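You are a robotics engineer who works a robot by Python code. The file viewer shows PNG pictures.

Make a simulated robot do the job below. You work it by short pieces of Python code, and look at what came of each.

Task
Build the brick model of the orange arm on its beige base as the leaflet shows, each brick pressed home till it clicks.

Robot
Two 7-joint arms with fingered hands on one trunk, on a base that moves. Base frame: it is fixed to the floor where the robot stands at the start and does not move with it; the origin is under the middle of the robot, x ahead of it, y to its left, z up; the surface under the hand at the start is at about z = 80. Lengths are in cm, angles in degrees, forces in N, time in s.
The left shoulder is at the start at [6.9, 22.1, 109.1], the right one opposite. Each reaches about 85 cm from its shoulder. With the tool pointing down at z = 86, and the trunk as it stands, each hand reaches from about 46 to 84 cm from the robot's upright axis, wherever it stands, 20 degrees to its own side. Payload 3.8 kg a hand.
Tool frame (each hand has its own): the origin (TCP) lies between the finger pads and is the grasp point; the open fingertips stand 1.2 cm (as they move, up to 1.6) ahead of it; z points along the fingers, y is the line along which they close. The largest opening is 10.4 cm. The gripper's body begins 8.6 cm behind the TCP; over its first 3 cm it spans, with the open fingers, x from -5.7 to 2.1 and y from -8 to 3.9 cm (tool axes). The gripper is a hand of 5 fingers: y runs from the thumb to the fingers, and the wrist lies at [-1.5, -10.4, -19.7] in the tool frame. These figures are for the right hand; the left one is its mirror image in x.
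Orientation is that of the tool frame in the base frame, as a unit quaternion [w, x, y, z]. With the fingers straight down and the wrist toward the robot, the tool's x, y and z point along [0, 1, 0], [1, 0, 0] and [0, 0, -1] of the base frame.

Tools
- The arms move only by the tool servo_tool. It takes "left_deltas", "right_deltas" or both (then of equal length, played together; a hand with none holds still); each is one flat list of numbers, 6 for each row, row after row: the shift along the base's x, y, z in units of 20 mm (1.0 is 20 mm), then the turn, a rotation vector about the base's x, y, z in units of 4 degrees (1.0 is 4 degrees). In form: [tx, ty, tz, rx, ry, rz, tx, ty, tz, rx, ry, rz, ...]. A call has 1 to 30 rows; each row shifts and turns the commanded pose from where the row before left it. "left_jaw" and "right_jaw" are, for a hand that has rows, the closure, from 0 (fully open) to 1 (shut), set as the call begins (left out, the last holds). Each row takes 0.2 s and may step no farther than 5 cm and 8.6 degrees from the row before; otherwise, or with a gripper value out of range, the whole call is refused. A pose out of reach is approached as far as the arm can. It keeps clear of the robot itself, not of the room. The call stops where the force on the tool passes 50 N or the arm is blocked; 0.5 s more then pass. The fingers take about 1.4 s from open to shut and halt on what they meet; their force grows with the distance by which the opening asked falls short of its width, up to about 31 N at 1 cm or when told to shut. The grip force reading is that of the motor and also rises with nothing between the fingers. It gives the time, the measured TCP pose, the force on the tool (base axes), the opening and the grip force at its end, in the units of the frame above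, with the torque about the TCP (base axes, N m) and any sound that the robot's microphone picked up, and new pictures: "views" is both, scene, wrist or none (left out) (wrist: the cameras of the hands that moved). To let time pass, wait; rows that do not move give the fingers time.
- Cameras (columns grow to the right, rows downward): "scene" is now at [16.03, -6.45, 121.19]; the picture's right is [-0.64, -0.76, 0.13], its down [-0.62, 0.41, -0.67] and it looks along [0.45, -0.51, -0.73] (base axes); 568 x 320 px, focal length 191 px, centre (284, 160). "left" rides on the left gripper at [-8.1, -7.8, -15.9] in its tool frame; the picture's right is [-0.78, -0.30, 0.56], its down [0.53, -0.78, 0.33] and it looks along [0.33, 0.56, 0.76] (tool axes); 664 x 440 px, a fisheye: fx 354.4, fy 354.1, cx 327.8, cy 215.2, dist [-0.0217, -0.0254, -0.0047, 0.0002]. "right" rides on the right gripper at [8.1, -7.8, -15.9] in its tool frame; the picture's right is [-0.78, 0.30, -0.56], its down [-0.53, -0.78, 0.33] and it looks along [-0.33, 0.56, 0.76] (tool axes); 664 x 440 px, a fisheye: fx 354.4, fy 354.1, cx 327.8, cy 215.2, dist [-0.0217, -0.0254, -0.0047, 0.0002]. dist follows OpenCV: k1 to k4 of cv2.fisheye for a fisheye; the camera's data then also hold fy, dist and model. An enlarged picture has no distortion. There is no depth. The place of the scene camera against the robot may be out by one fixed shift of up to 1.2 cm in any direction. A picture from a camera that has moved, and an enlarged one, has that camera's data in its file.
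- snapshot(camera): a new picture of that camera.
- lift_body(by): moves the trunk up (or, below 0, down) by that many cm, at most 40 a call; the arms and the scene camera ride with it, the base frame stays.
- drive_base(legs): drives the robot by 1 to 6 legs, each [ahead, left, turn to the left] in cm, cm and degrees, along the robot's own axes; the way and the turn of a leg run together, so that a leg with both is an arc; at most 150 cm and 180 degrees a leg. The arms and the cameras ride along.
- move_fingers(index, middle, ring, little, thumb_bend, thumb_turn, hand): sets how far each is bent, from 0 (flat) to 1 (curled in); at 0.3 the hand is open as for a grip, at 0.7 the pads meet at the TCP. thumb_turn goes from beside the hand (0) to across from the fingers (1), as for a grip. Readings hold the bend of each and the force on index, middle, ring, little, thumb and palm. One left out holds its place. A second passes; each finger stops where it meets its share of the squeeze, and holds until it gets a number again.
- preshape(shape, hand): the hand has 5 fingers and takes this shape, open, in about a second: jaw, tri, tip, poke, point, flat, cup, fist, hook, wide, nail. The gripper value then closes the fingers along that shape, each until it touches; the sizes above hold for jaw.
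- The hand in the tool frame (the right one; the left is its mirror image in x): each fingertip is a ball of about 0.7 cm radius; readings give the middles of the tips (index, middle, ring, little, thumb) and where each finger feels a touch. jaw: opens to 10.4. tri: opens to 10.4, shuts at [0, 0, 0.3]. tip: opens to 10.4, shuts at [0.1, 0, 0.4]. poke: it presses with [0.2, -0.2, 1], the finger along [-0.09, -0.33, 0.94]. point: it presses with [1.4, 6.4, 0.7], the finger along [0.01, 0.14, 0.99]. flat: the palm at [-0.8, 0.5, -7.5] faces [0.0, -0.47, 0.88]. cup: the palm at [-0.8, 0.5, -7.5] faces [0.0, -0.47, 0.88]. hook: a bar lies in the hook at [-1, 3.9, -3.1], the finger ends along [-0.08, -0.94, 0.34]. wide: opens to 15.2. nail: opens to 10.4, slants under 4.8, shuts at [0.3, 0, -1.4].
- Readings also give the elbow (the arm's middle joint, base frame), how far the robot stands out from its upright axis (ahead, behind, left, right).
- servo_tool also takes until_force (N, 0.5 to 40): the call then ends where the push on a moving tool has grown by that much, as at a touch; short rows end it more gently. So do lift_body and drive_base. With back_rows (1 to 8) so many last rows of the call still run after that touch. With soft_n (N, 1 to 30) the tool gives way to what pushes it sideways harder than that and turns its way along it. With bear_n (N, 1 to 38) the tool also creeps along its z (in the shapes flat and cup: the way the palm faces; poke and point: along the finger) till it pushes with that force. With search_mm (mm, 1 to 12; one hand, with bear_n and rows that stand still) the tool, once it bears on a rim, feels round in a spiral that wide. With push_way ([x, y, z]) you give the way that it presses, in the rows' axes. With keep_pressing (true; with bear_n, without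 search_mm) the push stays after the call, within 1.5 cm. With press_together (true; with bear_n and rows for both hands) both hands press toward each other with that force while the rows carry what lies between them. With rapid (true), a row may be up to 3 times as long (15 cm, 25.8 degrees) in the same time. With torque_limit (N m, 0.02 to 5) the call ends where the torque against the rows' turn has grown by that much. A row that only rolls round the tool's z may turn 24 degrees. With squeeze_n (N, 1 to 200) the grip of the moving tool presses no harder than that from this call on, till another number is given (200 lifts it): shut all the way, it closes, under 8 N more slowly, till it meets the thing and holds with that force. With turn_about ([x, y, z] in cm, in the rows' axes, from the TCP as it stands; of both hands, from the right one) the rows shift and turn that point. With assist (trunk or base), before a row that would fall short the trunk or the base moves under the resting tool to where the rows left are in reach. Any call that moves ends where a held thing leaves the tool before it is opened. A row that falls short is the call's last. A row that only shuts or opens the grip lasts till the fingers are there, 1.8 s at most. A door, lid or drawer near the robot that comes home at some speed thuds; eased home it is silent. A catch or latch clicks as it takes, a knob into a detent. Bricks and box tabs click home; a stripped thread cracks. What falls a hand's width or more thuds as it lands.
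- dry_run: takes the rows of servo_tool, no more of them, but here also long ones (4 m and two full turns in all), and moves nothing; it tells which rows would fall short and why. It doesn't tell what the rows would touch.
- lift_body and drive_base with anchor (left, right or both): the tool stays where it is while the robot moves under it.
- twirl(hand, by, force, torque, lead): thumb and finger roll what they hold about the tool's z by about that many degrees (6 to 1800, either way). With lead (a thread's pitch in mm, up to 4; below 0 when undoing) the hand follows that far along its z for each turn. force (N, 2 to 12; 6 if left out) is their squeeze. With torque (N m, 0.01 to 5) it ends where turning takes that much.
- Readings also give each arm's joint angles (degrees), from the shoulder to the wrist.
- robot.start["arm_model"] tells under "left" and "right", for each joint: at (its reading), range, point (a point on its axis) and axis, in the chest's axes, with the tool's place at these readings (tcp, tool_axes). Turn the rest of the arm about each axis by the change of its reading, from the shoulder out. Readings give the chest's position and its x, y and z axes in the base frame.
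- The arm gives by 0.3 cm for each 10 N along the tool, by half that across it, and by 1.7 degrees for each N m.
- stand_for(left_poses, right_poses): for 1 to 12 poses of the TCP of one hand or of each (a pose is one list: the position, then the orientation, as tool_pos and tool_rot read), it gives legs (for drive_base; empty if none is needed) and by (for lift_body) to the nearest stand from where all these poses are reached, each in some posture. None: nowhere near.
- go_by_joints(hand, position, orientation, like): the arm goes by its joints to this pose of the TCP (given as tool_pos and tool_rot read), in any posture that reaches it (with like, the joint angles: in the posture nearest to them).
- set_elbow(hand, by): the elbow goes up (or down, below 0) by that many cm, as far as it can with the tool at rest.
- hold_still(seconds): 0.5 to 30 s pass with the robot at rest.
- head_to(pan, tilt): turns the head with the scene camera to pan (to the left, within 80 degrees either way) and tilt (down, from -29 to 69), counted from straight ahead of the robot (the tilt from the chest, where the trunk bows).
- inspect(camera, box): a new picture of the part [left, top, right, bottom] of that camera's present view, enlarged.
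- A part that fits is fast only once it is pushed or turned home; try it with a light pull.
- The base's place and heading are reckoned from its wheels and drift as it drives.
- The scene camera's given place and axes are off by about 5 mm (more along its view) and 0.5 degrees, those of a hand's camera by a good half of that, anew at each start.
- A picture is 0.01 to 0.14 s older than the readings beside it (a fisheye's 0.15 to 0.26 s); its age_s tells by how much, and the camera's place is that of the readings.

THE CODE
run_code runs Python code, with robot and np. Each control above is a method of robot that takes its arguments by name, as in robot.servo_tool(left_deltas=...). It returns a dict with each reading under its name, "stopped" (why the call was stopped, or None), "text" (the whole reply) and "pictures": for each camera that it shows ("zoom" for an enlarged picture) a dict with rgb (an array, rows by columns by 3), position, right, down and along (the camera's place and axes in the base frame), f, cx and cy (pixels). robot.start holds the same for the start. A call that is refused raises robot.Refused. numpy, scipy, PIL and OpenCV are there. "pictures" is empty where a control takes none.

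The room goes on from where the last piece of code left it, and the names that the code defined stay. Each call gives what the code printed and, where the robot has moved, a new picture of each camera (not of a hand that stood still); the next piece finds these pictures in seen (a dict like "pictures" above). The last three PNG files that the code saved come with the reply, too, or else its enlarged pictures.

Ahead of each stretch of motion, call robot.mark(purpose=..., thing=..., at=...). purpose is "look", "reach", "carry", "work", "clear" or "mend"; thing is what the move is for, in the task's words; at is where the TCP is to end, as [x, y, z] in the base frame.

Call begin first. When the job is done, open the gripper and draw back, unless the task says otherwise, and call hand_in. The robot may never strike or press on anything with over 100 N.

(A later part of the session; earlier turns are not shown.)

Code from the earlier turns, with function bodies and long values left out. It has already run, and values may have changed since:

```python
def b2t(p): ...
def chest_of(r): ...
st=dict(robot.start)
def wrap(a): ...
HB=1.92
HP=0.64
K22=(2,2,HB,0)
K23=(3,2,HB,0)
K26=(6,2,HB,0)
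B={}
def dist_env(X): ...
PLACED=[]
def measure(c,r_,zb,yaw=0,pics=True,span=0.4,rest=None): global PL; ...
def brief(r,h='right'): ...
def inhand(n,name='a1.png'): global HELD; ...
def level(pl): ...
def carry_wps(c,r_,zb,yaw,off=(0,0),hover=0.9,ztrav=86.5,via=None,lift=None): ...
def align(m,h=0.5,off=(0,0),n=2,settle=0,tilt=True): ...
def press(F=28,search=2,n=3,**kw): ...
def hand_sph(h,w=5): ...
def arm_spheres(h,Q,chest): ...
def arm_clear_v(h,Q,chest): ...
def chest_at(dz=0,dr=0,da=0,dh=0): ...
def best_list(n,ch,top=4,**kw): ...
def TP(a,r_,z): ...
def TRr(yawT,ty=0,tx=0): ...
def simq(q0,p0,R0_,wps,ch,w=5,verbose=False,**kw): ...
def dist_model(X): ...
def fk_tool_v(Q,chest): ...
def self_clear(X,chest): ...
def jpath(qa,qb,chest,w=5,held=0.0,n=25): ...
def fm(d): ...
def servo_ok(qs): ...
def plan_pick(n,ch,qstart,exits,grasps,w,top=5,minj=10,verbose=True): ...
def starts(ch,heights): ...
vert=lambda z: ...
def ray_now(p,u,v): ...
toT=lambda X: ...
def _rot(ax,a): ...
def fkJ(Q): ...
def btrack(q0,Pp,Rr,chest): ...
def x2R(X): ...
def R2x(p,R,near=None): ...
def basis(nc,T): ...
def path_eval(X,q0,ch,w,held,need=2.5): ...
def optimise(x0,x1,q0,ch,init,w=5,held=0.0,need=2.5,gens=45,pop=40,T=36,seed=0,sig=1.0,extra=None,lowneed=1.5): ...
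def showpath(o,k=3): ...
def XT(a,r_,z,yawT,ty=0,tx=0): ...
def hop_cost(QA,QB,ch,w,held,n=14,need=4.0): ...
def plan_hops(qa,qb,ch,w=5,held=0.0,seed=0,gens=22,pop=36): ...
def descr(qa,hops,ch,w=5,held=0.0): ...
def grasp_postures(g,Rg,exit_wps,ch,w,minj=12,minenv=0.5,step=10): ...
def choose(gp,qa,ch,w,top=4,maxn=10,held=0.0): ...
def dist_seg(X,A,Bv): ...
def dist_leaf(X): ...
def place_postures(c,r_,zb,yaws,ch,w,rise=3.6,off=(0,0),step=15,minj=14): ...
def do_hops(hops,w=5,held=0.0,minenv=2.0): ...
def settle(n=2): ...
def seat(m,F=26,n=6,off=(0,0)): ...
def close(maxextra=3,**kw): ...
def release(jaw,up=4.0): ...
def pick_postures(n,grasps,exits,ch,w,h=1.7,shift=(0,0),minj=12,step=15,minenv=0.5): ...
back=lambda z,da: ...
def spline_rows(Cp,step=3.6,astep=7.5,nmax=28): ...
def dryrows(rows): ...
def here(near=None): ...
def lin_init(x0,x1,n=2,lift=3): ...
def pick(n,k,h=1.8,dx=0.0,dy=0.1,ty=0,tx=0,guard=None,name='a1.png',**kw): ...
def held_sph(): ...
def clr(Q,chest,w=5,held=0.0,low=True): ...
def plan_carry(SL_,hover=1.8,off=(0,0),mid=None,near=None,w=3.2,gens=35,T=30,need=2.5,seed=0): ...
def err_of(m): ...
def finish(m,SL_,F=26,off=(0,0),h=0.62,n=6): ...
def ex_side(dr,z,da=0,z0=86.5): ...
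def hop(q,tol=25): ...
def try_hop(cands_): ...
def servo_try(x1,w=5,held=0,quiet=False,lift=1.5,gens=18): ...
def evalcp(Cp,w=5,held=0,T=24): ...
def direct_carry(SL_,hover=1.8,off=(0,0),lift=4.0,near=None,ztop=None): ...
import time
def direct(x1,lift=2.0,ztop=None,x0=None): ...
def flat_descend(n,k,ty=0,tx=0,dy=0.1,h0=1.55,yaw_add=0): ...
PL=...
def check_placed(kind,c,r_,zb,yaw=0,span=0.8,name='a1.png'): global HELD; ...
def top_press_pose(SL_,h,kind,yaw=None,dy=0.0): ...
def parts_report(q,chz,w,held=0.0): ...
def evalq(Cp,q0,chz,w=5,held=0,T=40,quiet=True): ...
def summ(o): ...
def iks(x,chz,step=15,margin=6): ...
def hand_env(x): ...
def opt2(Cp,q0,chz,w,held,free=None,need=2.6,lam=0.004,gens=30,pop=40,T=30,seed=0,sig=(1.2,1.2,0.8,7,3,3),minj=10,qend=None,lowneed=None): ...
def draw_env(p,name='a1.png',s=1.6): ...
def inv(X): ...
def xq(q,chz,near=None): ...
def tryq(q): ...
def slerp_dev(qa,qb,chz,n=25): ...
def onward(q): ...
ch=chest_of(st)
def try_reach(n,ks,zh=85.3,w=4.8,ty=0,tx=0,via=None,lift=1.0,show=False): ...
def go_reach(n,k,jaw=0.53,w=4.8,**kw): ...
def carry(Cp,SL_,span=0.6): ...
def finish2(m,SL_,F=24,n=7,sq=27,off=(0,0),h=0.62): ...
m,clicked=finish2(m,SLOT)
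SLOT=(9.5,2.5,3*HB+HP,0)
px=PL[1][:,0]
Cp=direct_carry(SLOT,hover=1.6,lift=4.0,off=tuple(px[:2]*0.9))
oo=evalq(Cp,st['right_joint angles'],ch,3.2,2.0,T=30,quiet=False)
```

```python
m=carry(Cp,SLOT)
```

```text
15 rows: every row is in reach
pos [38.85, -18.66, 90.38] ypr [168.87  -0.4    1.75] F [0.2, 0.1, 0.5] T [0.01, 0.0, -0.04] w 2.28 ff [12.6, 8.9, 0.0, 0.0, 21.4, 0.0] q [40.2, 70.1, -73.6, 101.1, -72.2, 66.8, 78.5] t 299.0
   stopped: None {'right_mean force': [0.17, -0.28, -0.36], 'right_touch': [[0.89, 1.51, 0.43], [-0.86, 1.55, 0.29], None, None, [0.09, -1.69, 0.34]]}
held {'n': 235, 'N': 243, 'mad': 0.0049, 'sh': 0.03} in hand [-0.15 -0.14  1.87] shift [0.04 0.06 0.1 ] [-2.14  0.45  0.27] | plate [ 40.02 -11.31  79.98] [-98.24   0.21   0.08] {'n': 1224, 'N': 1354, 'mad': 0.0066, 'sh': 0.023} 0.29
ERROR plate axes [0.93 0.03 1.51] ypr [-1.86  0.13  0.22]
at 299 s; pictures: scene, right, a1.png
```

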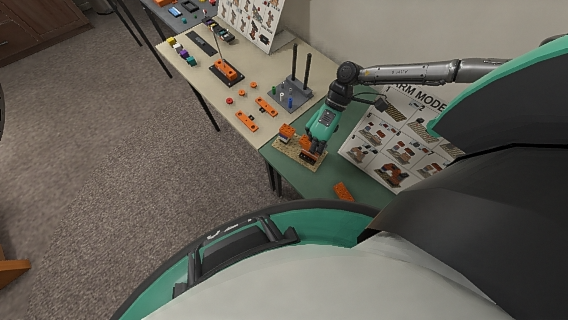

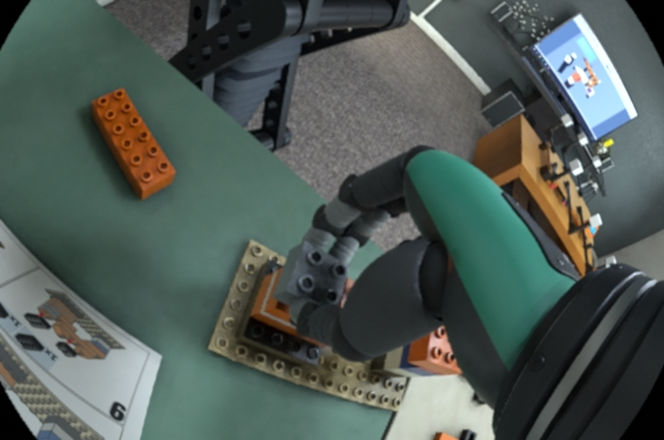

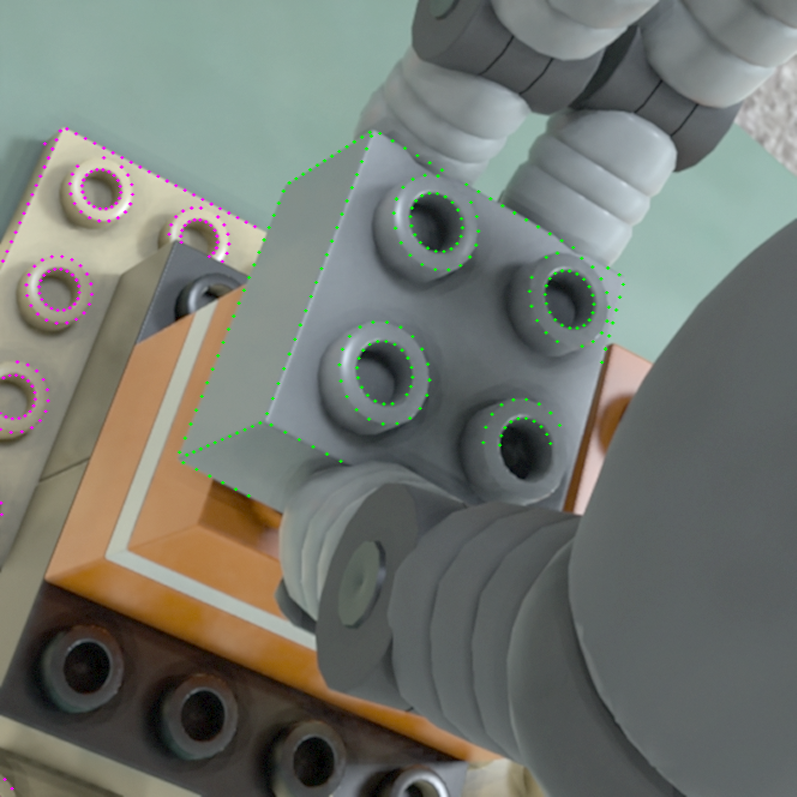

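```python
def finish3(m,SL_,F=24,n=7,sq=27,off1=(0,0),off2=(0,0),h=0.6):
    st.pop('heard',None)
    e,a=err_of(m)
    align(m,h=h,n=max(2,int(np.ceil(np.linalg.norm(e-[off1[0],off1[1],h])/0.7))),settle=2,off=off1)
    m=measure(*SL_,pics=False); e,a=err_of(m)
    if np.hypot(e[0]-off1[0],e[1]-off1[1])>0.22 or abs(a[0])>2.5 or not 0.3<e[2]<0.95:
        print('CHECK'); return measure(*SL_),False
    align(m,h=0.36,n=2 if np.hypot(*off1)>0 else 1,settle=0,off=off2)
    r=press(F=F,search=0,n=n,push_way=(0,0,-1),squeeze_n=sq,right_jaw=1.0)
    return measure(*SL_), r.get('heard')=='click'
m,clicked=finish3(m,SLOT,off1=(0.12,0),off2=(0.0,0)); print(clicked)
```

```text
pos [38.84, -17.77, 89.38] ypr [170.66  -0.59   1.76] F [0.1, 0.4, 0.6] T [0.01, -0.03, 0.0] w 2.28 ff [12.5, 9.0, 0.0, 0.1, 21.5, 0.0] q [40.5, 67.0, -73.9, 97.9, -72.9, 68.2, 77.0] t 299.9
   stopped: None {'right_mean force': [0.18, 0.39, -0.01], 'right_touch': [[0.91, 1.55, 0.39], [-0.88, 1.49, 0.29], None, None, [0.08, -1.7, 0.32]]}
held {'n': 231, 'N': 238, 'mad': 0.0051, 'sh': 0.032} in hand [-0.02 -0.38  1.76] shift [ 0.12 -0.24 -0.12] [-0.09 -0.23  0.06] | plate [ 40.13 -11.39  79.95] [-98.32   0.1    0.1 ] {'n': 1263, 'N': 1405, 'mad': 0.0066, 'sh': 0.023} 0.31
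ERROR plate axes [0.12 0.02 0.64] ypr [-0.07 -0.    0.06]
pos [39.0, -17.64, 89.19] ypr [170.5   -0.5    1.83] F [-0.4, 0.1, 0.8] T [0.01, -0.03, -0.06] w 2.29 ff [12.4, 9.1, 0.0, 0.1, 21.5, 0.0] q [40.4, 66.7, -74.0, 97.6, -73.0, 68.1, 76.9] t 300.7
   stopped: None {'right_touch': [[0.94, 1.43, 0.45], [-0.76, 1.5, 0.27], None, None, [0.01, -1.7, 0.34]]}
pos [38.82, -17.75, 88.74] ypr [170.66  -0.43   1.74] F [1.1, -3.1, 24.7] T [-0.05, -0.1, 0.0] w 2.32 ff [15.7, 13.3, 0.1, 0.0, 30.7, 0.0] q [40.1, 65.9, -74.1, 96.4, -73.3, 67.8, 76.3] t 302.4
   stopped: None {'right_mean force': [0.54, -3.2, 16.77], 'right_touch': [[0.89, 1.4, 0.49], [-0.9, 1.39, 0.31], None, None, [0.06, -1.7, 0.21]], 'heard': 'click'}
held {'n': 236, 'N': 241, 'mad': 0.0046, 'sh': 0.03} in hand [-0.02 -0.36  1.84] shift [0.   0.02 0.08] [ 0.04  0.   -0.31] | plate [ 40.09 -11.51  79.89] [-98.2    0.07   0.05] {'n': 1249, 'N': 1390, 'mad': 0.0066, 'sh': 0.022} 0.32
ERROR plate axes [-0.01 -0.01 -0.02] ypr [-0.15  0.04 -0.04]
True
at 302 s; pictures: scene, right, a1.png
```

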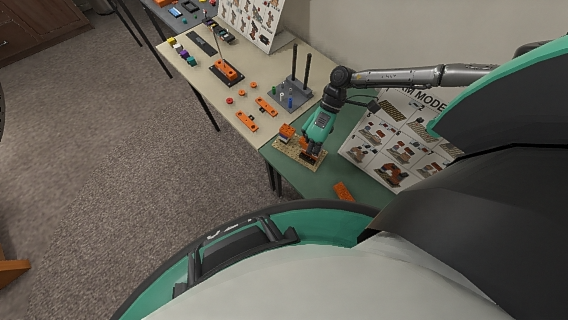

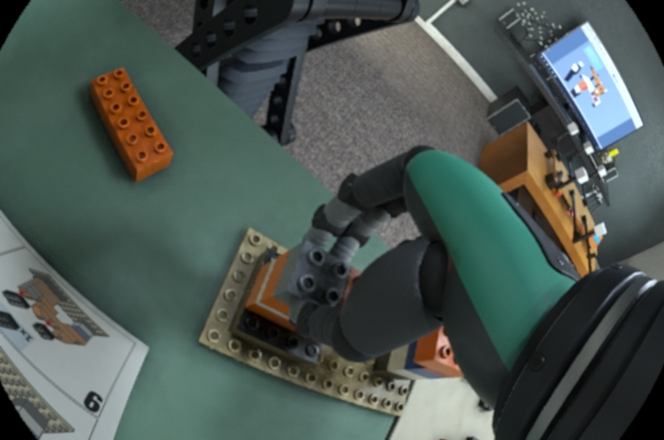

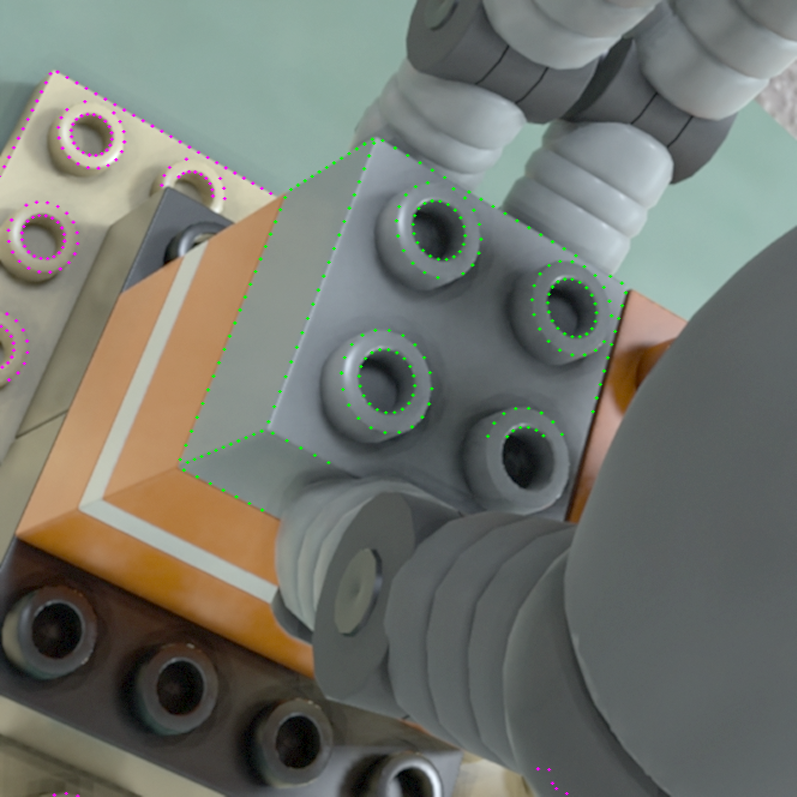

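```python
PLACED.append((K22,9.5,2.5,3*HB+HP,0))
_=release(0.5,up=3.0)
THING='orange 2x6 brick'
o_=try_reach('o26',[1],lift=0.0); showpath(o_[1],3)
```

```text
pos [38.99, -17.7, 91.57] ypr [170.58  -0.59   1.75] F [-0.1, 0.3, -0.2] T [-0.02, 0.01, 0.0] w 5.15 ff [0.0, 0.0, 0.0, 0.0, 0.1, 0.0] q [41.5, 69.0, -72.7, 100.9, -72.4, 69.7, 78.9] t 303.8
   stopped: None {}
o26 1 yawT 165 env 7.6 self 11.8 mj 30 |q6| 24 err 0.02 step 2 [ 42.  68. -73. 100. -72.  70.  78.] -> [ 22.  91. -88. 118. -59.  24.  68.] low 1.2 | bottom env 6.2 mj 34 err 0.01
    [13.9 16.7 91.6] [191.   2.  -1.] [ 42.  68. -73. 100. -72.  70.  78.] env 9.2 low 1.5
    [13.5 19.2 91.6] [187.   1.  -1.] [ 39.  74. -73. 106. -71.  64.  80.] env 8.1 low 1.4
    [13.  21.5 91.5] [183.   1.  -0.] [ 36.  79. -74. 110. -71.  59.  81.] env 7.6 low 3.0
    [12.7 23.6 91.3] [180.   1.  -0.] [ 34.  83. -75. 114. -70.  54.  81.] env 7.9 low 4.9
    [12.3 25.6 91. ] [177.   1.  -0.] [ 32.  87. -77. 117. -69.  49.  81.] env 8.2 low 5.1
    [11.9 27.5 90.5] [175.   1.  -0.] [ 29.  90. -78. 119. -68.  43.  80.] env 8.4 low 5.8
    [11.6 29.4 89.8] [172.   0.  -0.] [ 27.  92. -81. 121. -67.  38.  78.] env 8.4 low 6.2
    [11.2 31.2 88.8] [169.   0.  -0.] [ 25.  93. -83. 122. -65.  33.  76.] env 8.6 low 5.2
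    [11.  32.7 87.7] [167.   0.  -0.] [ 23.  94. -85. 121. -63.  29.  73.] env 8.6 low 4.0
    [10.8 33.7 86.3] [165.   0.  -0.] [ 22.  93. -87. 120. -61.  26.  70.] env 8.2 low 2.7
    [10.7 34.1 85.3] [165.   0.   0.] [ 22.  91. -88. 118. -59.  24.  68.] env 7.9 low 1.7
at 304 s; pictures: scene, right
```

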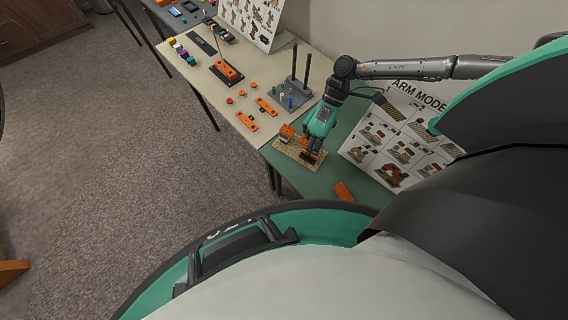

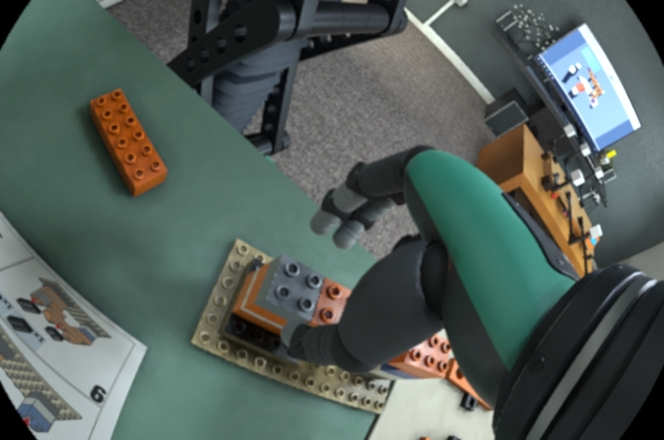

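```python
go_reach('o26',1,lift=0.0)
```

```text
o26 1 yawT 165 env 7.6 self 11.8 mj 30 |q6| 24 err 0.02 step 2 [ 42.  68. -73. 100. -72.  70.  78.] -> [ 22.  91. -88. 118. -59.  24.  68.] low 1.2 | bottom env 6.2 mj 34 err 0.01
8 rows: every row is in reach
pos [29.82, -32.92, 85.32] ypr [145.13  -0.     0.26] F [0.0, -0.5, -0.7] T [0.04, 0.0, -0.01] w 4.81 ff [0.0, 0.1, 0.0, 0.0, 0.0, 0.0] q [19.6, 91.4, -86.3, 119.1, -61.1, 24.2, 70.0] t 306.1
   stopped: None {'right_mean force': [-0.29, -0.17, -0.39]}
o26 [ 29.97 -32.71  79.94] moved [0.05 0.17 0.02] yaw 54.81 was 54.9 {'n': 525, 'N': 568, 'mad': 0.0066, 'sh': 0.031, 's': 0.56}
at 306 s; pictures: scene, right, a1.png
```

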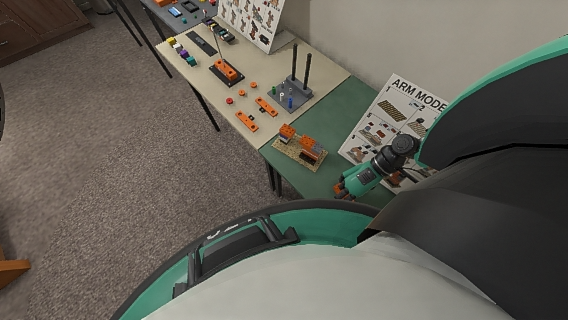

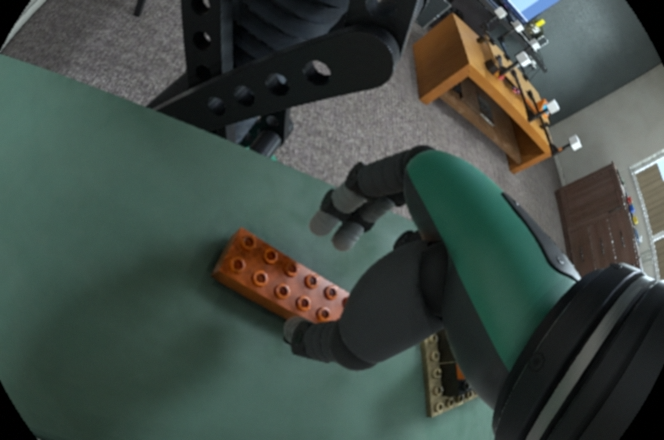

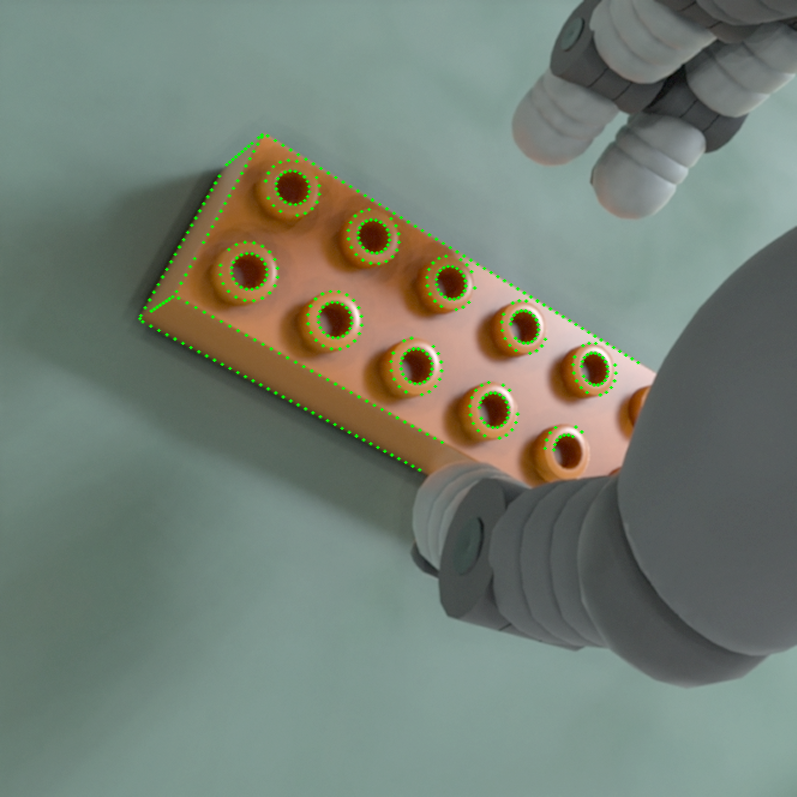

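```python
_=pick('o26',1,h=1.8,dx=0.0,squeeze_n=22)
SLOT=(4.5,2.5,4*HB+HP,180)
Cp=direct_carry(SLOT,hover=1.6,lift=5.0); Cp[2,:2]=Cp[0,:2]+(Cp[-1,:2]-Cp[0,:2])*0.15
oo=evalq(Cp,st['right_joint angles'],ch,3.2,2.0,T=30,quiet=False); showpath(oo,2)
print(held_sph())
```

```text
sim rows 2 err 0.01 jm 29 maxstep 4 arm clr 6.2 hand clr 7.5 self True qend [ 19.  85. -87. 111. -57.  23.  65.]
pos [29.76, -32.65, 81.75] ypr [144.62  -0.51  -0.01] F [0.2, -0.1, 0.1] T [0.01, 0.01, 0.02] w 4.81 ff [0.0, 0.1, 0.0, 0.0, 0.1, 0.1] q [18.1, 85.1, -86.8, 112.0, -57.2, 23.0, 64.9] t 307.1
   stopped: None {}
pos [29.8, -32.69, 81.77] ypr [144.62  -0.51  -0.01] F [-0.6, -0.2, 0.5] T [0.01, -0.02, -0.02] w 2.65 ff [9.4, 8.5, 0.1, 0.0, 18.0, 0.1] q [18.1, 85.2, -86.8, 112.0, -57.2, 23.0, 64.9] t 308.5
   stopped: None {'right_mean force': [-0.03, 0.01, 0.1], 'right_touch': [[0.93, 1.43, 0.47], [-0.89, 1.54, 0.42], None, None, [0.01, -1.72, 0.35]]}
in hand [-0.13 -0.31  1.82] world [ 30.11 -32.76  79.94] [55.71  0.01  0.29] {'n': 424, 'N': 456, 'mad': 0.0062, 'sh': 0.032} tips [[0.93, 1.91, 0.51], [-0.89, 1.93, 0.47], [-2.47, -0.79, -5.81], [-3.64, -0.75, -6.51], [0.01, -2.2, 0.31]]
env 6.2 self 12.2 mj 27 |q6| 23 err 0.05 step 3 [ 18.  85. -87. 111. -56.  23.  63.] -> [ 44.  56. -68.  89. -76.  75.  81.]
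    [10.5 33.9 81.8] [165.  -0.  -1.] [ 18.  85. -87. 111. -56.  23.  63.] env 6.2 low -2.5
    [10.5 33.7 84.7] [165.  -0.  -1.] [ 19.  90. -86. 117. -59.  25.  67.] env 7.5 low 0.4
    [10.6 33.  87.3] [166.  -0.  -0.] [ 21.  93. -84. 121. -62.  27.  71.] env 8.6 low 3.0
    [10.7 31.8 89.5] [168.  -0.  -0.] [ 23.  95. -82. 124. -64.  31.  75.] env 9.5 low 5.2
    [10.8 30.3 91.3] [170.  -0.  -0.] [ 25.  96. -79. 125. -66.  36.  79.] env 10.0 low 6.9
    [10.9 28.3 92.7] [173.  -0.  -0.] [ 27.  94. -76. 125. -67.  41.  82.] env 10.4 low 5.2
    [11.1 25.9 93.6] [175.  -0.  -0.] [ 29.  91. -73. 124. -69.  46.  84.] env 10.6 low 3.6
    [11.2 23.3 94.2] [178.  -0.  -0.] [ 31.  87. -71. 121. -70.  52.  86.] env 10.5 low 3.0
    [11.4 20.6 94.5] [180.  -0.  -0.] [ 34.  82. -69. 117. -71.  57.  88.] env 10.4 low 3.3
    [11.6 17.9 94.6] [182.  -0.  -0.] [ 36.  76. -68. 112. -72.  62.  88.] env 11.0 low 3.4
    [11.8 15.4 94.6] [185.  -0.  -0.] [ 39.  71. -67. 107. -73.  66.  87.] env 12.0 low 3.4
    [11.9 13.1 94.5] [187.  -0.  -0.] [ 41.  66. -67. 102. -74.  70.  86.] env 12.4 low 3.3
    [12.1 11.3 94.2] [188.  -0.  -0.] [ 43.  62. -67.  98. -75.  73.  85.] env 12.2 low 3.0
    [12.1  9.9 93.7] [190.  -0.  -0.] [ 44.  59. -67.  94. -75.  75.  83.] env 11.9 low 2.5
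    [12.2  9.2 92.8] [191.  -0.  -0.] [ 45.  56. -68.  91. -76.  75.  82.] env 11.6 low 1.7
    [12.2  9.1 92.3] [191.  -0.  -0.] [ 44.  56. -68.  89. -76.  75.  81.] env 11.4 low 1.1
[[ 4.35 -1.69  1.52  0.35]
 [ 4.4   0.91  1.53  0.35]
 [ 2.55 -1.66  1.52  0.35]
 [ 2.6   0.94  1.53  0.35]
 [ 0.75 -1.62  1.52  0.35]
 [ 0.8   0.98  1.53  0.35]
 [-1.05 -1.59  1.52  0.35]
 [-1.    1.01  1.53  0.35]
 [-2.85 -1.56  1.52  0.35]
 [-2.8   1.04  1.53  0.35]
 [-4.65 -1.52  1.52  0.35]
 [-4.6   1.08  1.53  0.35]]
at 308 s; pictures: scene, right, a1.png
```

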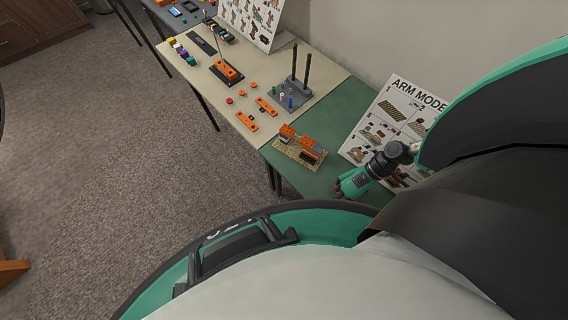

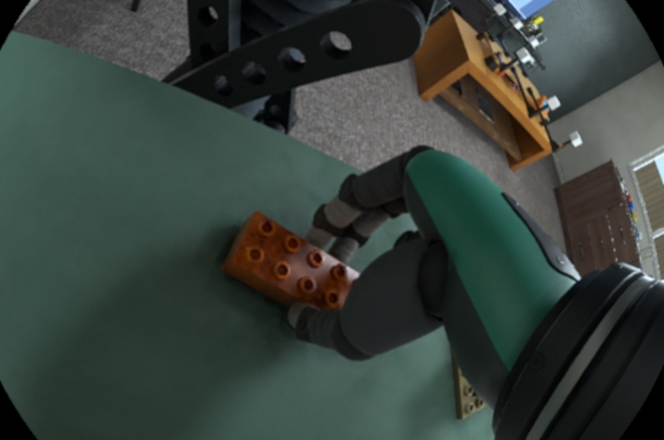

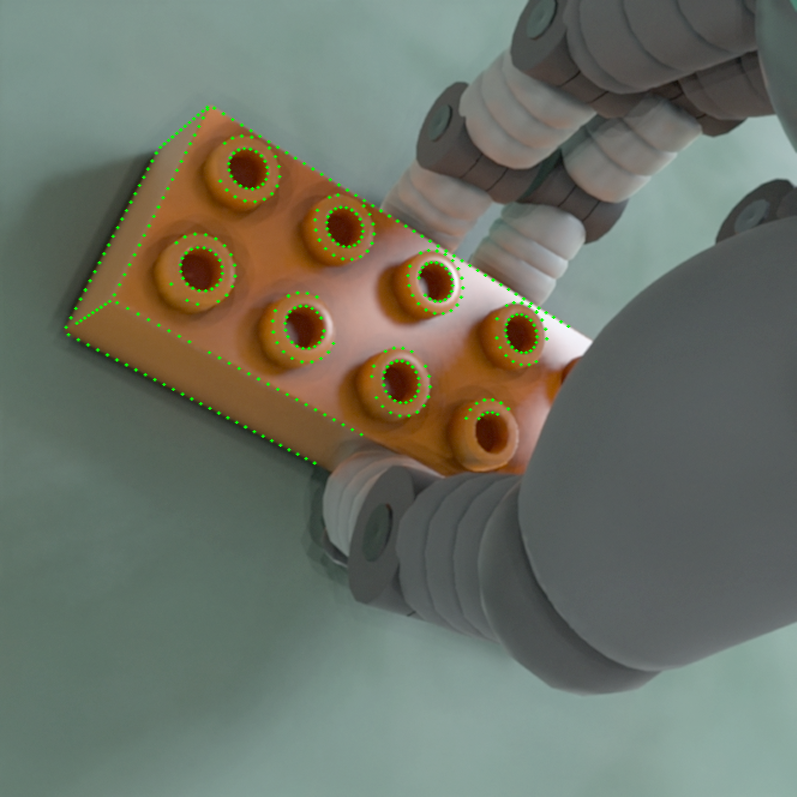

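```python
m=carry(Cp,SLOT)
```

```text
12 rows: every row is in reach
pos [40.16, -10.02, 92.06] ypr [170.67  -0.09  -0.07] F [-0.5, 0.4, 0.2] T [0.0, 0.01, -0.01] w 2.3 ff [11.3, 10.3, 0.1, 0.1, 21.7, 0.0] q [45.9, 56.5, -69.9, 90.3, -75.2, 74.3, 81.6] t 311.4
   stopped: None {'right_mean force': [0.29, -0.39, -0.37], 'right_touch': [[0.93, 1.56, 0.3], [-0.86, 1.54, 0.42], None, None, [-0.02, -1.73, 0.31]]}
held {'n': 434, 'N': 454, 'mad': 0.0062, 'sh': 0.032} in hand [-0.04 -0.29  1.73] shift [ 0.09  0.02 -0.1 ] [ 0.28 -0.45 -0.74] | plate [ 40.11 -11.56  79.83] [-98.3   -0.27  -0.02] {'n': 1200, 'N': 1337, 'mad': 0.0065, 'sh': 0.024} 0.34
ERROR plate axes [0.09 0.11 1.55] ypr [0.34 0.77 0.9 ]
at 311 s; pictures: scene, right, a1.png
```

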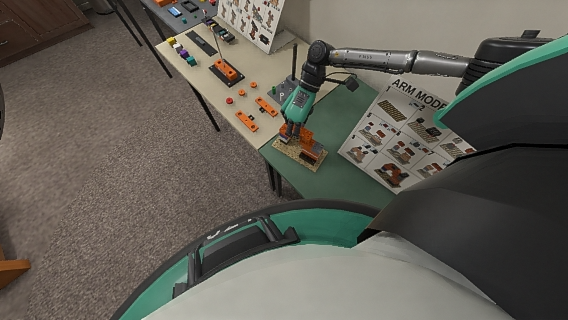

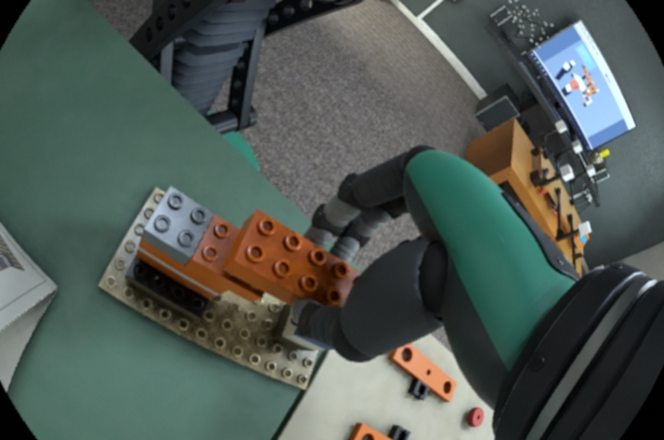

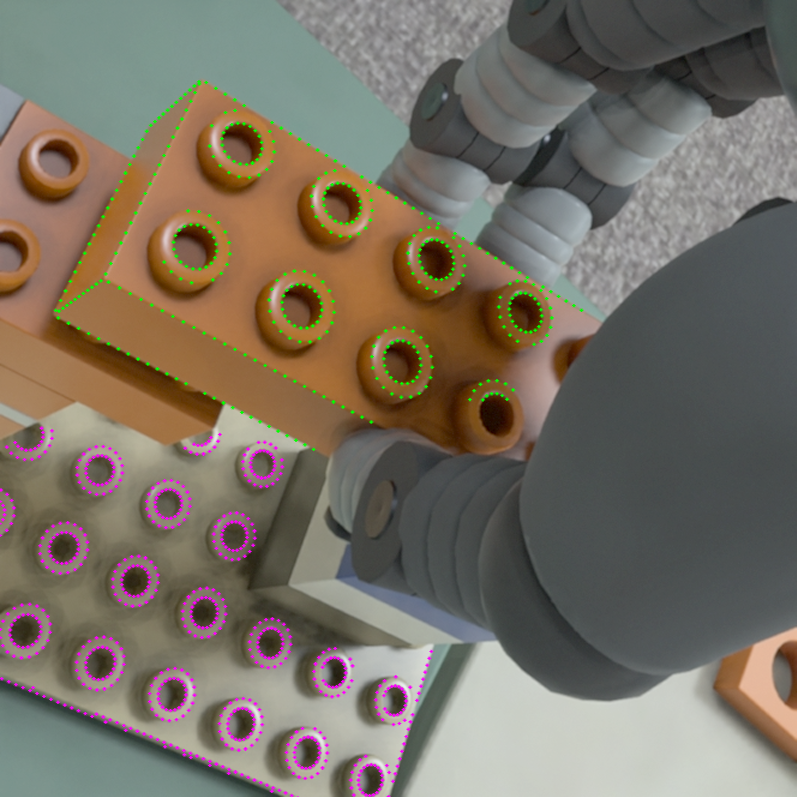

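```python
m,clicked=finish3(m,SLOT,F=31,n=8,sq=31); print(clicked)
```

```text
pos [40.08, -9.92, 91.26] ypr [170.18  -0.93   0.57] F [0.8, 0.2, -0.1] T [-0.01, -0.01, 0.0] w 2.3 ff [11.7, 9.9, 0.1, 0.1, 21.5, 0.1] q [45.4, 55.1, -70.1, 87.9, -74.7, 74.4, 80.8] t 312.3
   stopped: None {'right_mean force': [-0.12, 0.31, -0.36], 'right_touch': [[0.91, 1.57, 0.34], [-0.79, 1.46, 0.41], None, None, [-0.01, -1.63, 0.33]]}
held {'n': 435, 'N': 453, 'mad': 0.0052, 'sh': 0.031} in hand [-0.19 -0.22  1.76] shift [-0.15  0.06  0.03] [-0.04 -0.18  0.23] | plate [ 40.09 -11.42  79.99] [-97.98  -0.05   0.01] {'n': 1216, 'N': 1334, 'mad': 0.0067, 'sh': 0.024} 0.3
ERROR plate axes [-0.04 -0.02  0.55] ypr [-0.5   0.11 -0.22]
pos [40.24, -9.85, 90.97] ypr [170.82  -0.66   0.95] F [0.6, -1.1, 0.9] T [-0.01, 0.0, 0.01] w 2.3 ff [11.6, 10.1, 0.0, 0.1, 21.9, 0.1] q [45.7, 54.5, -70.4, 87.4, -75.2, 74.9, 80.7] t 312.8
   stopped: None {'right_touch': [[0.8, 1.45, 0.43], [-0.81, 1.47, 0.38], None, None, [-0.1, -1.74, 0.32]]}
pos [39.97, -9.76, 90.39] ypr [170.75  -0.59   0.7 ] F [0.5, -4.4, 30.5] T [-0.02, -0.04, 0.06] w 2.3 ff [17.1, 16.7, 0.1, 0.0, 35.2, 0.0] q [45.2, 53.7, -70.4, 85.8, -75.3, 74.4, 79.6] t 314.6
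   stopped: None {'right_mean force': [1.1, -2.32, 21.51], 'right_touch': [[0.76, 1.38, 0.37], [-0.79, 1.4, 0.25], None, None, [0.1, -1.69, 0.23]], 'heard': 'click'}
held {'n': 438, 'N': 455, 'mad': 0.0051, 'sh': 0.031} in hand [ 0.09 -0.41  1.52] shift [ 0.28 -0.19 -0.24] [-0.2  -0.16  0.25] | plate [ 40.13 -11.51  79.91] [-98.11   0.02   0.03] {'n': 1216, 'N': 1320, 'mad': 0.0079, 'sh': 0.024} 0.31
ERROR plate axes [ 0.   -0.01  0.  ] ypr [-0.    0.07 -0.16]
True
at 315 s; pictures: scene, right, a1.png
```

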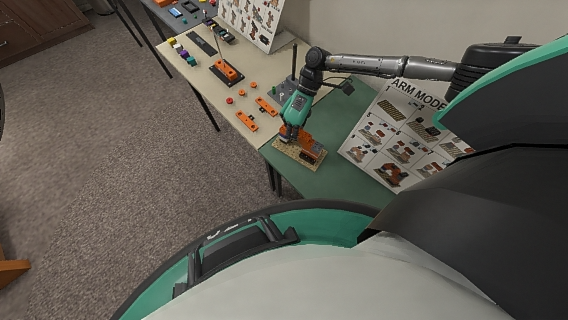

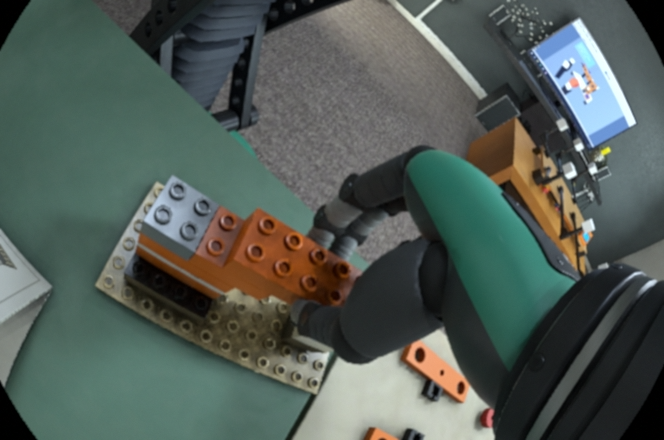

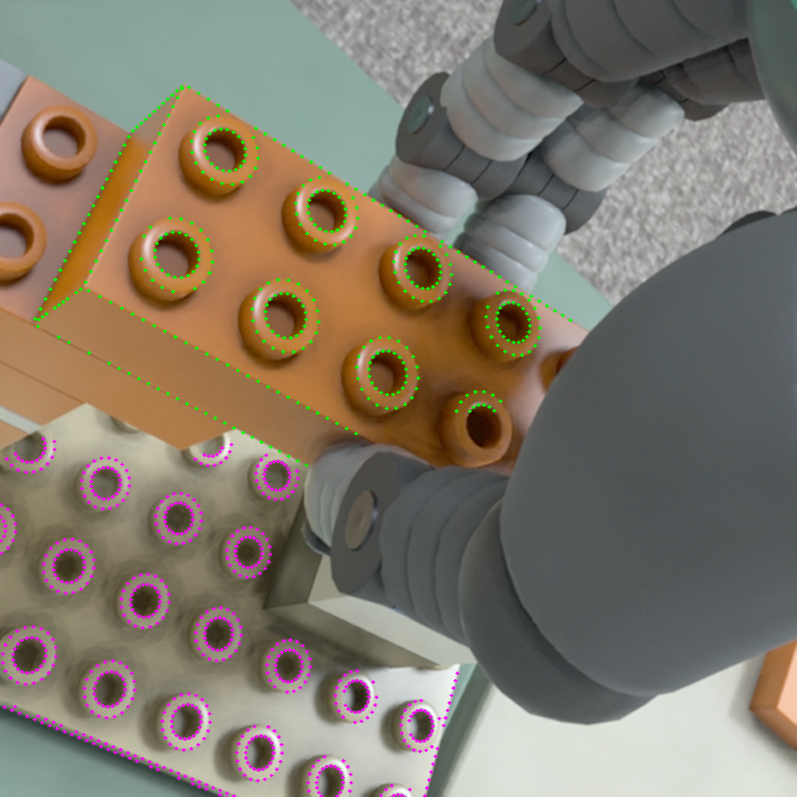

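```python
PLACED.append((K26,4.5,2.5,4*HB+HP,180))
_=release(0.5,up=3.5)
ch=chest_of(st)
def best_grasps(n,chz,ks,w,z=81.8,tys=(0,-6,6,-12,12),txs=(0,-6,6),top=6,minj=8,step=12,show=True):
    b=B[n]; out=[]
    for k in ks:
        for ty in tys:
            for tx in txs:
                x=np.array([b['pos'][0],b['pos'][1],z,b['yaw']+90*k,ty,tx])
                hs=hand_sph('right',w); X=x[:3]+hs[:,:3]@x2R(x).T
                hc=(dist_env(X)-hs[:,3]).min()
                if hc<0.6: continue
                Q=iks(x,chz,step=step,margin=minj)
                if len(Q)==0: continue
                e=clr(Q,chz,w,0.0)
                for i in range(len(Q)):
                    if e[0][i]>0.6 and e[2][i]>3:
                        out.append((min(e[0][i],3.0)-0.04*abs(ty)-0.1*abs(tx),e[0][i],k,ty,tx,Q[i],x))
    out.sort(key=lambda t:-t[0])
    if show:
        seen_=set(); c=0
        for s_,e,k,ty,tx,q,x in out:
            key=(k,q[5]>0,round(q[4]/60))
            if key in seen_: continue
            seen_.add(key); c+=1
            print('  ',n,'k',k,'yawT %.0f'%wrap(x[3]+20),'ty',ty,'tx',tx,'env %.1f'%e,np.round(q))
            if c>=top: break
    return out
t0=time.time()
for n,ks,w in (('grayB',range(4),4.8),('slopeB',(1,3),4.8),('slopeA',(1,3),4.8),('blk22b',range(4),4.8),('blkB',(0,2),8.0),('blkB',(1,3),4.8)):
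    print(n); _=best_grasps(n,ch,ks,w)
print('opl'); _=best_grasps('opl',ch,range(4),4.4,z=79.4,tys=(0,-4,4),txs=(0,))
print(time.time()-t0)
```

```text
pos [40.14, -9.9, 93.67] ypr [170.75  -0.74   0.87] F [-0.2, -0.1, 0.3] T [0.0, 0.04, -0.02] w 5.23 ff [0.1, 0.0, 0.0, 0.1, 0.1, 0.0] q [47.0, 56.7, -69.3, 91.0, -74.4, 76.5, 83.2] t 316.1
   stopped: None {}
grayB
   grayB k 0 yawT 4 ty 0 tx 0 env 3.5 [-55.  13.  63.  64.  90. -30. -41.]
   grayB k 0 yawT 4 ty 0 tx 0 env 3.5 [-49.  10.  72.  64.  81. -36. -42.]
   grayB k 0 yawT 4 ty 0 tx 0 env 3.5 [ -4.  20. 133.  64.  25. -68. -72.]
   grayB k 0 yawT 4 ty 0 tx 0 env 3.5 [  -9.   74. -125.   64.  -49.  -57. -125.]
   grayB k 0 yawT 4 ty 0 tx 0 env 3.5 [-55.  13.  63.  64. -90.  30. 139.]
   grayB k 0 yawT 4 ty 0 tx 0 env 3.5 [-49.  10.  72.  64. -99.  36. 138.]
slopeB
   slopeB k 3 yawT 84 ty -6 tx 0 env 5.5 [ -50.   43.   34.   25.  139.  -71. -135.]
   slopeB k 3 yawT 84 ty -6 tx 0 env 5.5 [ -36.   36.   84.   25.   79.  -82. -131.]
   slopeB k 3 yawT 84 ty -6 tx 0 env 5.5 [ -20.   40.  133.   25.   21.  -91. -139.]
   slopeB k 3 yawT 84 ty -6 tx 0 env 5.5 [ -20.   60. -133.   25.  -73.  -83. -154.]
   slopeB k 3 yawT 84 ty -6 tx 0 env 5.5 [ -30.   62. -101.   25.  -97.  -79. -155.]
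   slopeB k 3 yawT 84 ty -6 tx 0 env 5.5 [ -52.   45.   24.   25.  152.  -70. -137.]
slopeA
   slopeA k 3 yawT -22 ty -12 tx 6 env 1.0 [  69.   60. -131.   55.   78.  -50.  105.]
   slopeA k 3 yawT -22 ty -12 tx 6 env 1.0 [  69.   60. -131.   55. -102.   50.  -75.]
blk22b
   blk22b k 0 yawT -8 ty 0 tx -6 env 0.6 [-47.  61. -35.  29.  75.  20.  76.]
   blk22b k 0 yawT -8 ty 0 tx -6 env 0.6 [ -47.   61.  -35.   29. -105.  -20. -104.]
   blk22b k 0 yawT -8 ty 0 tx -6 env 0.6 [ -14.   64. -122.   29.  -52.  -34.  -98.]
   blk22b k 0 yawT -8 ty 0 tx -6 env 0.6 [ -14.   64. -122.   29.  128.   34.   82.]
   blk22b k 0 yawT -8 ty 0 tx -6 env 0.6 [-47.  43.  35.  29. -43.  16. 126.]
   blk22b k 0 yawT -8 ty 0 tx -6 env 0.6 [ -22.   36.  101.   29. -129.   34.  129.]
blkB
   blkB k 0 yawT -46 ty -12 tx 6 env 1.9 [  39.   82. -105.   61.   81.  -46.  110.]
   blkB k 0 yawT -46 ty -12 tx 6 env 1.9 [  39.   82. -105.   61.  -99.   46.  -70.]
blkB
   blkB k 1 yawT 44 ty 0 tx 6 env 0.6 [  22.   85. -112.   57. -112.  -30. -122.]
   blkB k 1 yawT 44 ty 0 tx 6 env 0.6 [  22.   85. -112.   57.   68.   30.   58.]
opl
0.6609022617340088
at 316 s; pictures: scene, right
```

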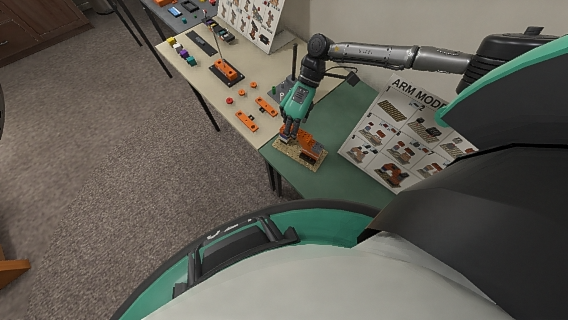

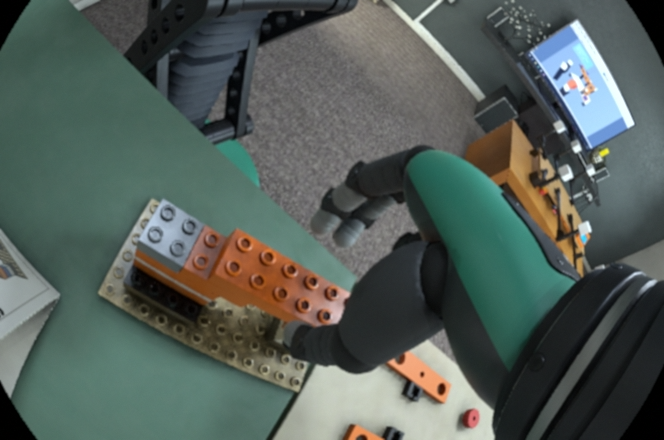

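```python
print(st['robot x, y, heading'],st['stands out'],b2t(np.array(st['robot x, y, heading'][:2]+[0])))
SPEC={'grayB':(range(4),4.8,81.8,(0,-6,6),(0,)),'slopeB':((1,3),4.8,81.6,(0,-6,6,-12),(0,)),'slopeA':((3,),4.6,81.6,(0,-6,-12,-18),(0,4,8)),
      'blk22b':(range(4),4.6,81.8,(0,-6,-12,6),(0,-6)),'blkB':((0,1,2,3),None,81.8,(0,-6,-12),(0,6)),'opl':(range(4),4.4,79.4,(0,-6,-12,6),(0,-4,4))}
def stance_eval(chz,names=SPEC):
    out={}
    for n in names:
        ks,w,z,tys,txs=SPEC[n]
        if w is None:
            r_=best_grasps(n,chz,(0,2),8.0,z,tys,txs,show=False,step=15)+best_grasps(n,chz,(1,3),4.6,z,tys,txs,show=False,step=15); r_.sort(key=lambda t:-t[0])
        else: r_=best_grasps(n,chz,ks,w,z,tys,txs,show=False,step=15)
        out[n]=(round(float(r_[0][1]),1),r_[0][2],r_[0][3],r_[0][4],int(r_[0][5][3])) if r_ else None
    return out
t0=time.time()
for dr in (0,5,10,15):
  for dh in (0,10,20):
    for dz in (-6,0):
        o_=stance_eval(chest_at(dz,dr,0,dh))
        print(dr,dh,dz,{k:v for k,v in o_.items()})
print(time.time()-t0)
```

```text
[0.37, -23.56, 50.8] [58.9, 37.0, 35.7, 52.3] [-20.28  35.17]
0 0 -6 {'grayB': (3.5, 0, 0, 0, 74), 'slopeB': (6.2, 3, 0, 0, 34), 'slopeA': (1.9, 3, -18, 8, 62), 'blk22b': (0.7, 0, 0, -6, 48), 'blkB': (1.4, 0, -12, 0, 77), 'opl': None}
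0 0 0 {'grayB': (3.5, 0, 0, 0, 62), 'slopeB': (5.0, 3, -12, 0, 33), 'slopeA': (1.3, 3, -12, 8, 53), 'blk22b': (0.7, 0, 0, -6, 24), 'blkB': (1.9, 0, -12, 6, 60), 'opl': None}
0 10 -6 {'grayB': (3.5, 0, 0, 0, 65), 'slopeB': (5.6, 3, -6, 0, 27), 'slopeA': (1.6, 3, -6, 8, 79), 'blk22b': (0.7, 0, 0, -6, 35), 'blkB': (1.7, 0, -12, 0, 78), 'opl': None}
0 10 0 {'grayB': (3.5, 0, 0, 0, 52), 'slopeB': None, 'slopeA': (2.2, 3, -18, 8, 54), 'blk22b': None, 'blkB': (1.5, 0, -12, 0, 65), 'opl': None}
0 20 -6 {'grayB': (3.5, 0, 0, 0, 52), 'slopeB': None, 'slopeA': (2.6, 3, -18, 8, 74), 'blk22b': (0.6, 0, -6, -6, 15), 'blkB': (1.7, 0, -12, 0, 77), 'opl': None}
0 20 0 {'grayB': (3.5, 0, 0, 0, 35), 'slopeB': None, 'slopeA': (2.6, 3, -18, 8, 60), 'blk22b': None, 'blkB': (1.8, 0, -6, 6, 65), 'opl': None}
5 0 -6 {'grayB': (3.5, 0, 0, 0, 85), 'slopeB': (6.2, 3, 0, 0, 54), 'slopeA': (1.2, 3, -12, 8, 60), 'blk22b': (0.7, 0, 0, -6, 62), 'blkB': (1.6, 0, -6, 6, 78), 'opl': (0.8, 1, -12, 0, 36)}
5 0 0 {'grayB': (3.5, 0, 0, 0, 74), 'slopeB': (6.2, 3, 0, 0, 35), 'slopeA': (0.7, 3, -12, 8, 41), 'blk22b': (0.7, 0, 0, -6, 46), 'blkB': (1.9, 0, -12, 6, 59), 'opl': None}
5 10 -6 {'grayB': (3.5, 0, 0, 0, 78), 'slopeB': (6.2, 3, 0, 0, 43), 'slopeA': (1.5, 3, -12, 8, 69), 'blk22b': (0.7, 0, 0, -6, 54), 'blkB': (1.6, 0, -12, 0, 78), 'opl': (0.8, 1, -12, 0, 23)}
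5 10 0 {'grayB': (3.5, 0, 0, 0, 67), 'slopeB': (5.6, 3, -6, 0, 33), 'slopeA': (1.6, 3, -12, 8, 53), 'blk22b': (0.7, 0, 0, -6, 36), 'blkB': (1.4, 0, -12, 0, 65), 'opl': None}
5 20 -6 {'grayB': (3.5, 0, 0, 0, 68), 'slopeB': (5.6, 3, -6, 0, 34), 'slopeA': (2.1, 3, -12, 8, 73), 'blk22b': (0.7, 0, 0, -6, 41), 'blkB': (1.7, 0, -12, 0, 78), 'opl': None}
5 20 0 {'grayB': (3.5, 0, 0, 0, 56), 'slopeB': (5.0, 3, -12, 0, 13), 'slopeA': (2.0, 3, -12, 8, 60), 'blk22b': (0.6, 0, -6, -6, 23), 'blkB': (1.6, 0, -12, 0, 66), 'opl': None}
10 0 -6 {'grayB': (3.5, 0, 0, 0, 93), 'slopeB': (6.2, 3, 0, 0, 66), 'slopeA': None, 'blk22b': (0.7, 0, 0, -6, 71), 'blkB': (1.6, 0, -12, 6, 71), 'opl': (0.8, 1, -12, 0, 49)}
10 0 0 {'grayB': (3.5, 0, 0, 0, 83), 'slopeB': (6.2, 3, 0, 0, 51), 'slopeA': None, 'blk22b': (0.7, 0, 0, -6, 57), 'blkB': (1.9, 0, -12, 6, 56), 'opl': (0.8, 1, -12, 0, 19)}
10 10 -6 {'grayB': (3.5, 0, 0, 0, 88), 'slopeB': (6.2, 3, 0, 0, 59), 'slopeA': (1.5, 3, -18, 8, 52), 'blk22b': (0.7, 0, 0, -6, 66), 'blkB': (1.5, 0, -12, 0, 77), 'opl': (0.8, 1, -12, 0, 43)}
10 10 0 {'grayB': (3.5, 0, 0, 0, 77), 'slopeB': (6.2, 3, 0, 0, 43), 'slopeA': (0.7, 3, -6, 8, 51), 'blk22b': (0.7, 0, 0, -6, 52), 'blkB': (1.3, 0, -12, 0, 63), 'opl': (0.7, 1, -12, 4, 19)}
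10 20 -6 {'grayB': (3.5, 0, 0, 0, 80), 'slopeB': (6.2, 3, 0, 0, 47), 'slopeA': (1.6, 3, -12, 8, 67), 'blk22b': (0.7, 0, 0, -6, 57), 'blkB': (1.6, 0, -12, 0, 78), 'opl': (0.8, 1, -12, 0, 29)}
10 20 0 {'grayB': (3.5, 0, 0, 0, 69), 'slopeB': (6.2, 3, 0, 0, 24), 'slopeA': (1.5, 3, -12, 8, 51), 'blk22b': (0.7, 0, 0, -6, 41), 'blkB': (1.5, 0, -12, 0, 65), 'opl': None}
15 0 -6 {'grayB': (3.5, 0, 0, 0, 100), 'slopeB': (6.2, 3, 0, 0, 74), 'slopeA': None, 'blk22b': (0.7, 0, 0, -6, 78), 'blkB': (1.5, 0, -12, 6, 66), 'opl': (0.8, 1, -12, 0, 57)}
15 0 0 {'grayB': (3.5, 0, 0, 0, 90), 'slopeB': (6.2, 3, 0, 0, 62), 'slopeA': None, 'blk22b': (0.7, 0, 0, -6, 65), 'blkB': (1.8, 0, -12, 6, 50), 'opl': (0.8, 1, -12, 0, 36)}
15 10 -6 {'grayB': (3.5, 0, 0, 0, 96), 'slopeB': (6.2, 3, 0, 0, 69), 'slopeA': (0.7, 3, -12, 8, 48), 'blk22b': (0.7, 0, 0, -6, 74), 'blkB': (1.7, 0, -6, 6, 77), 'opl': (0.8, 1, -12, 0, 54)}
15 10 0 {'grayB': (3.5, 0, 0, 0, 86), 'slopeB': (6.2, 3, 0, 0, 57), 'slopeA': None, 'blk22b': (0.7, 0, 0, -6, 62), 'blkB': (1.9, 0, -12, 6, 58), 'opl': (0.8, 1, -12, 0, 32)}
15 20 -6 {'grayB': (3.5, 0, 0, 0, 90), 'slopeB': (6.2, 3, 0, 0, 61), 'slopeA': (1.2, 3, -12, 8, 57), 'blk22b': (0.7, 0, 0, -6, 68), 'blkB': (1.8, 0, -6, 6, 79), 'opl': (0.8, 1, -12, 0, 46)}
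15 20 0 {'grayB': (3.5, 0, 0, 0, 80), 'slopeB': (6.2, 3, 0, 0, 47), 'slopeA': (0.7, 3, -6, 8, 48), 'blk22b': (0.7, 0, 0, -6, 55), 'blkB': (1.8, 0, -6, 6, 67), 'opl': (0.7, 1, -12, 4, 26)}
8.022745847702026
at 316 s; pictures: none, as the robot has not moved
```

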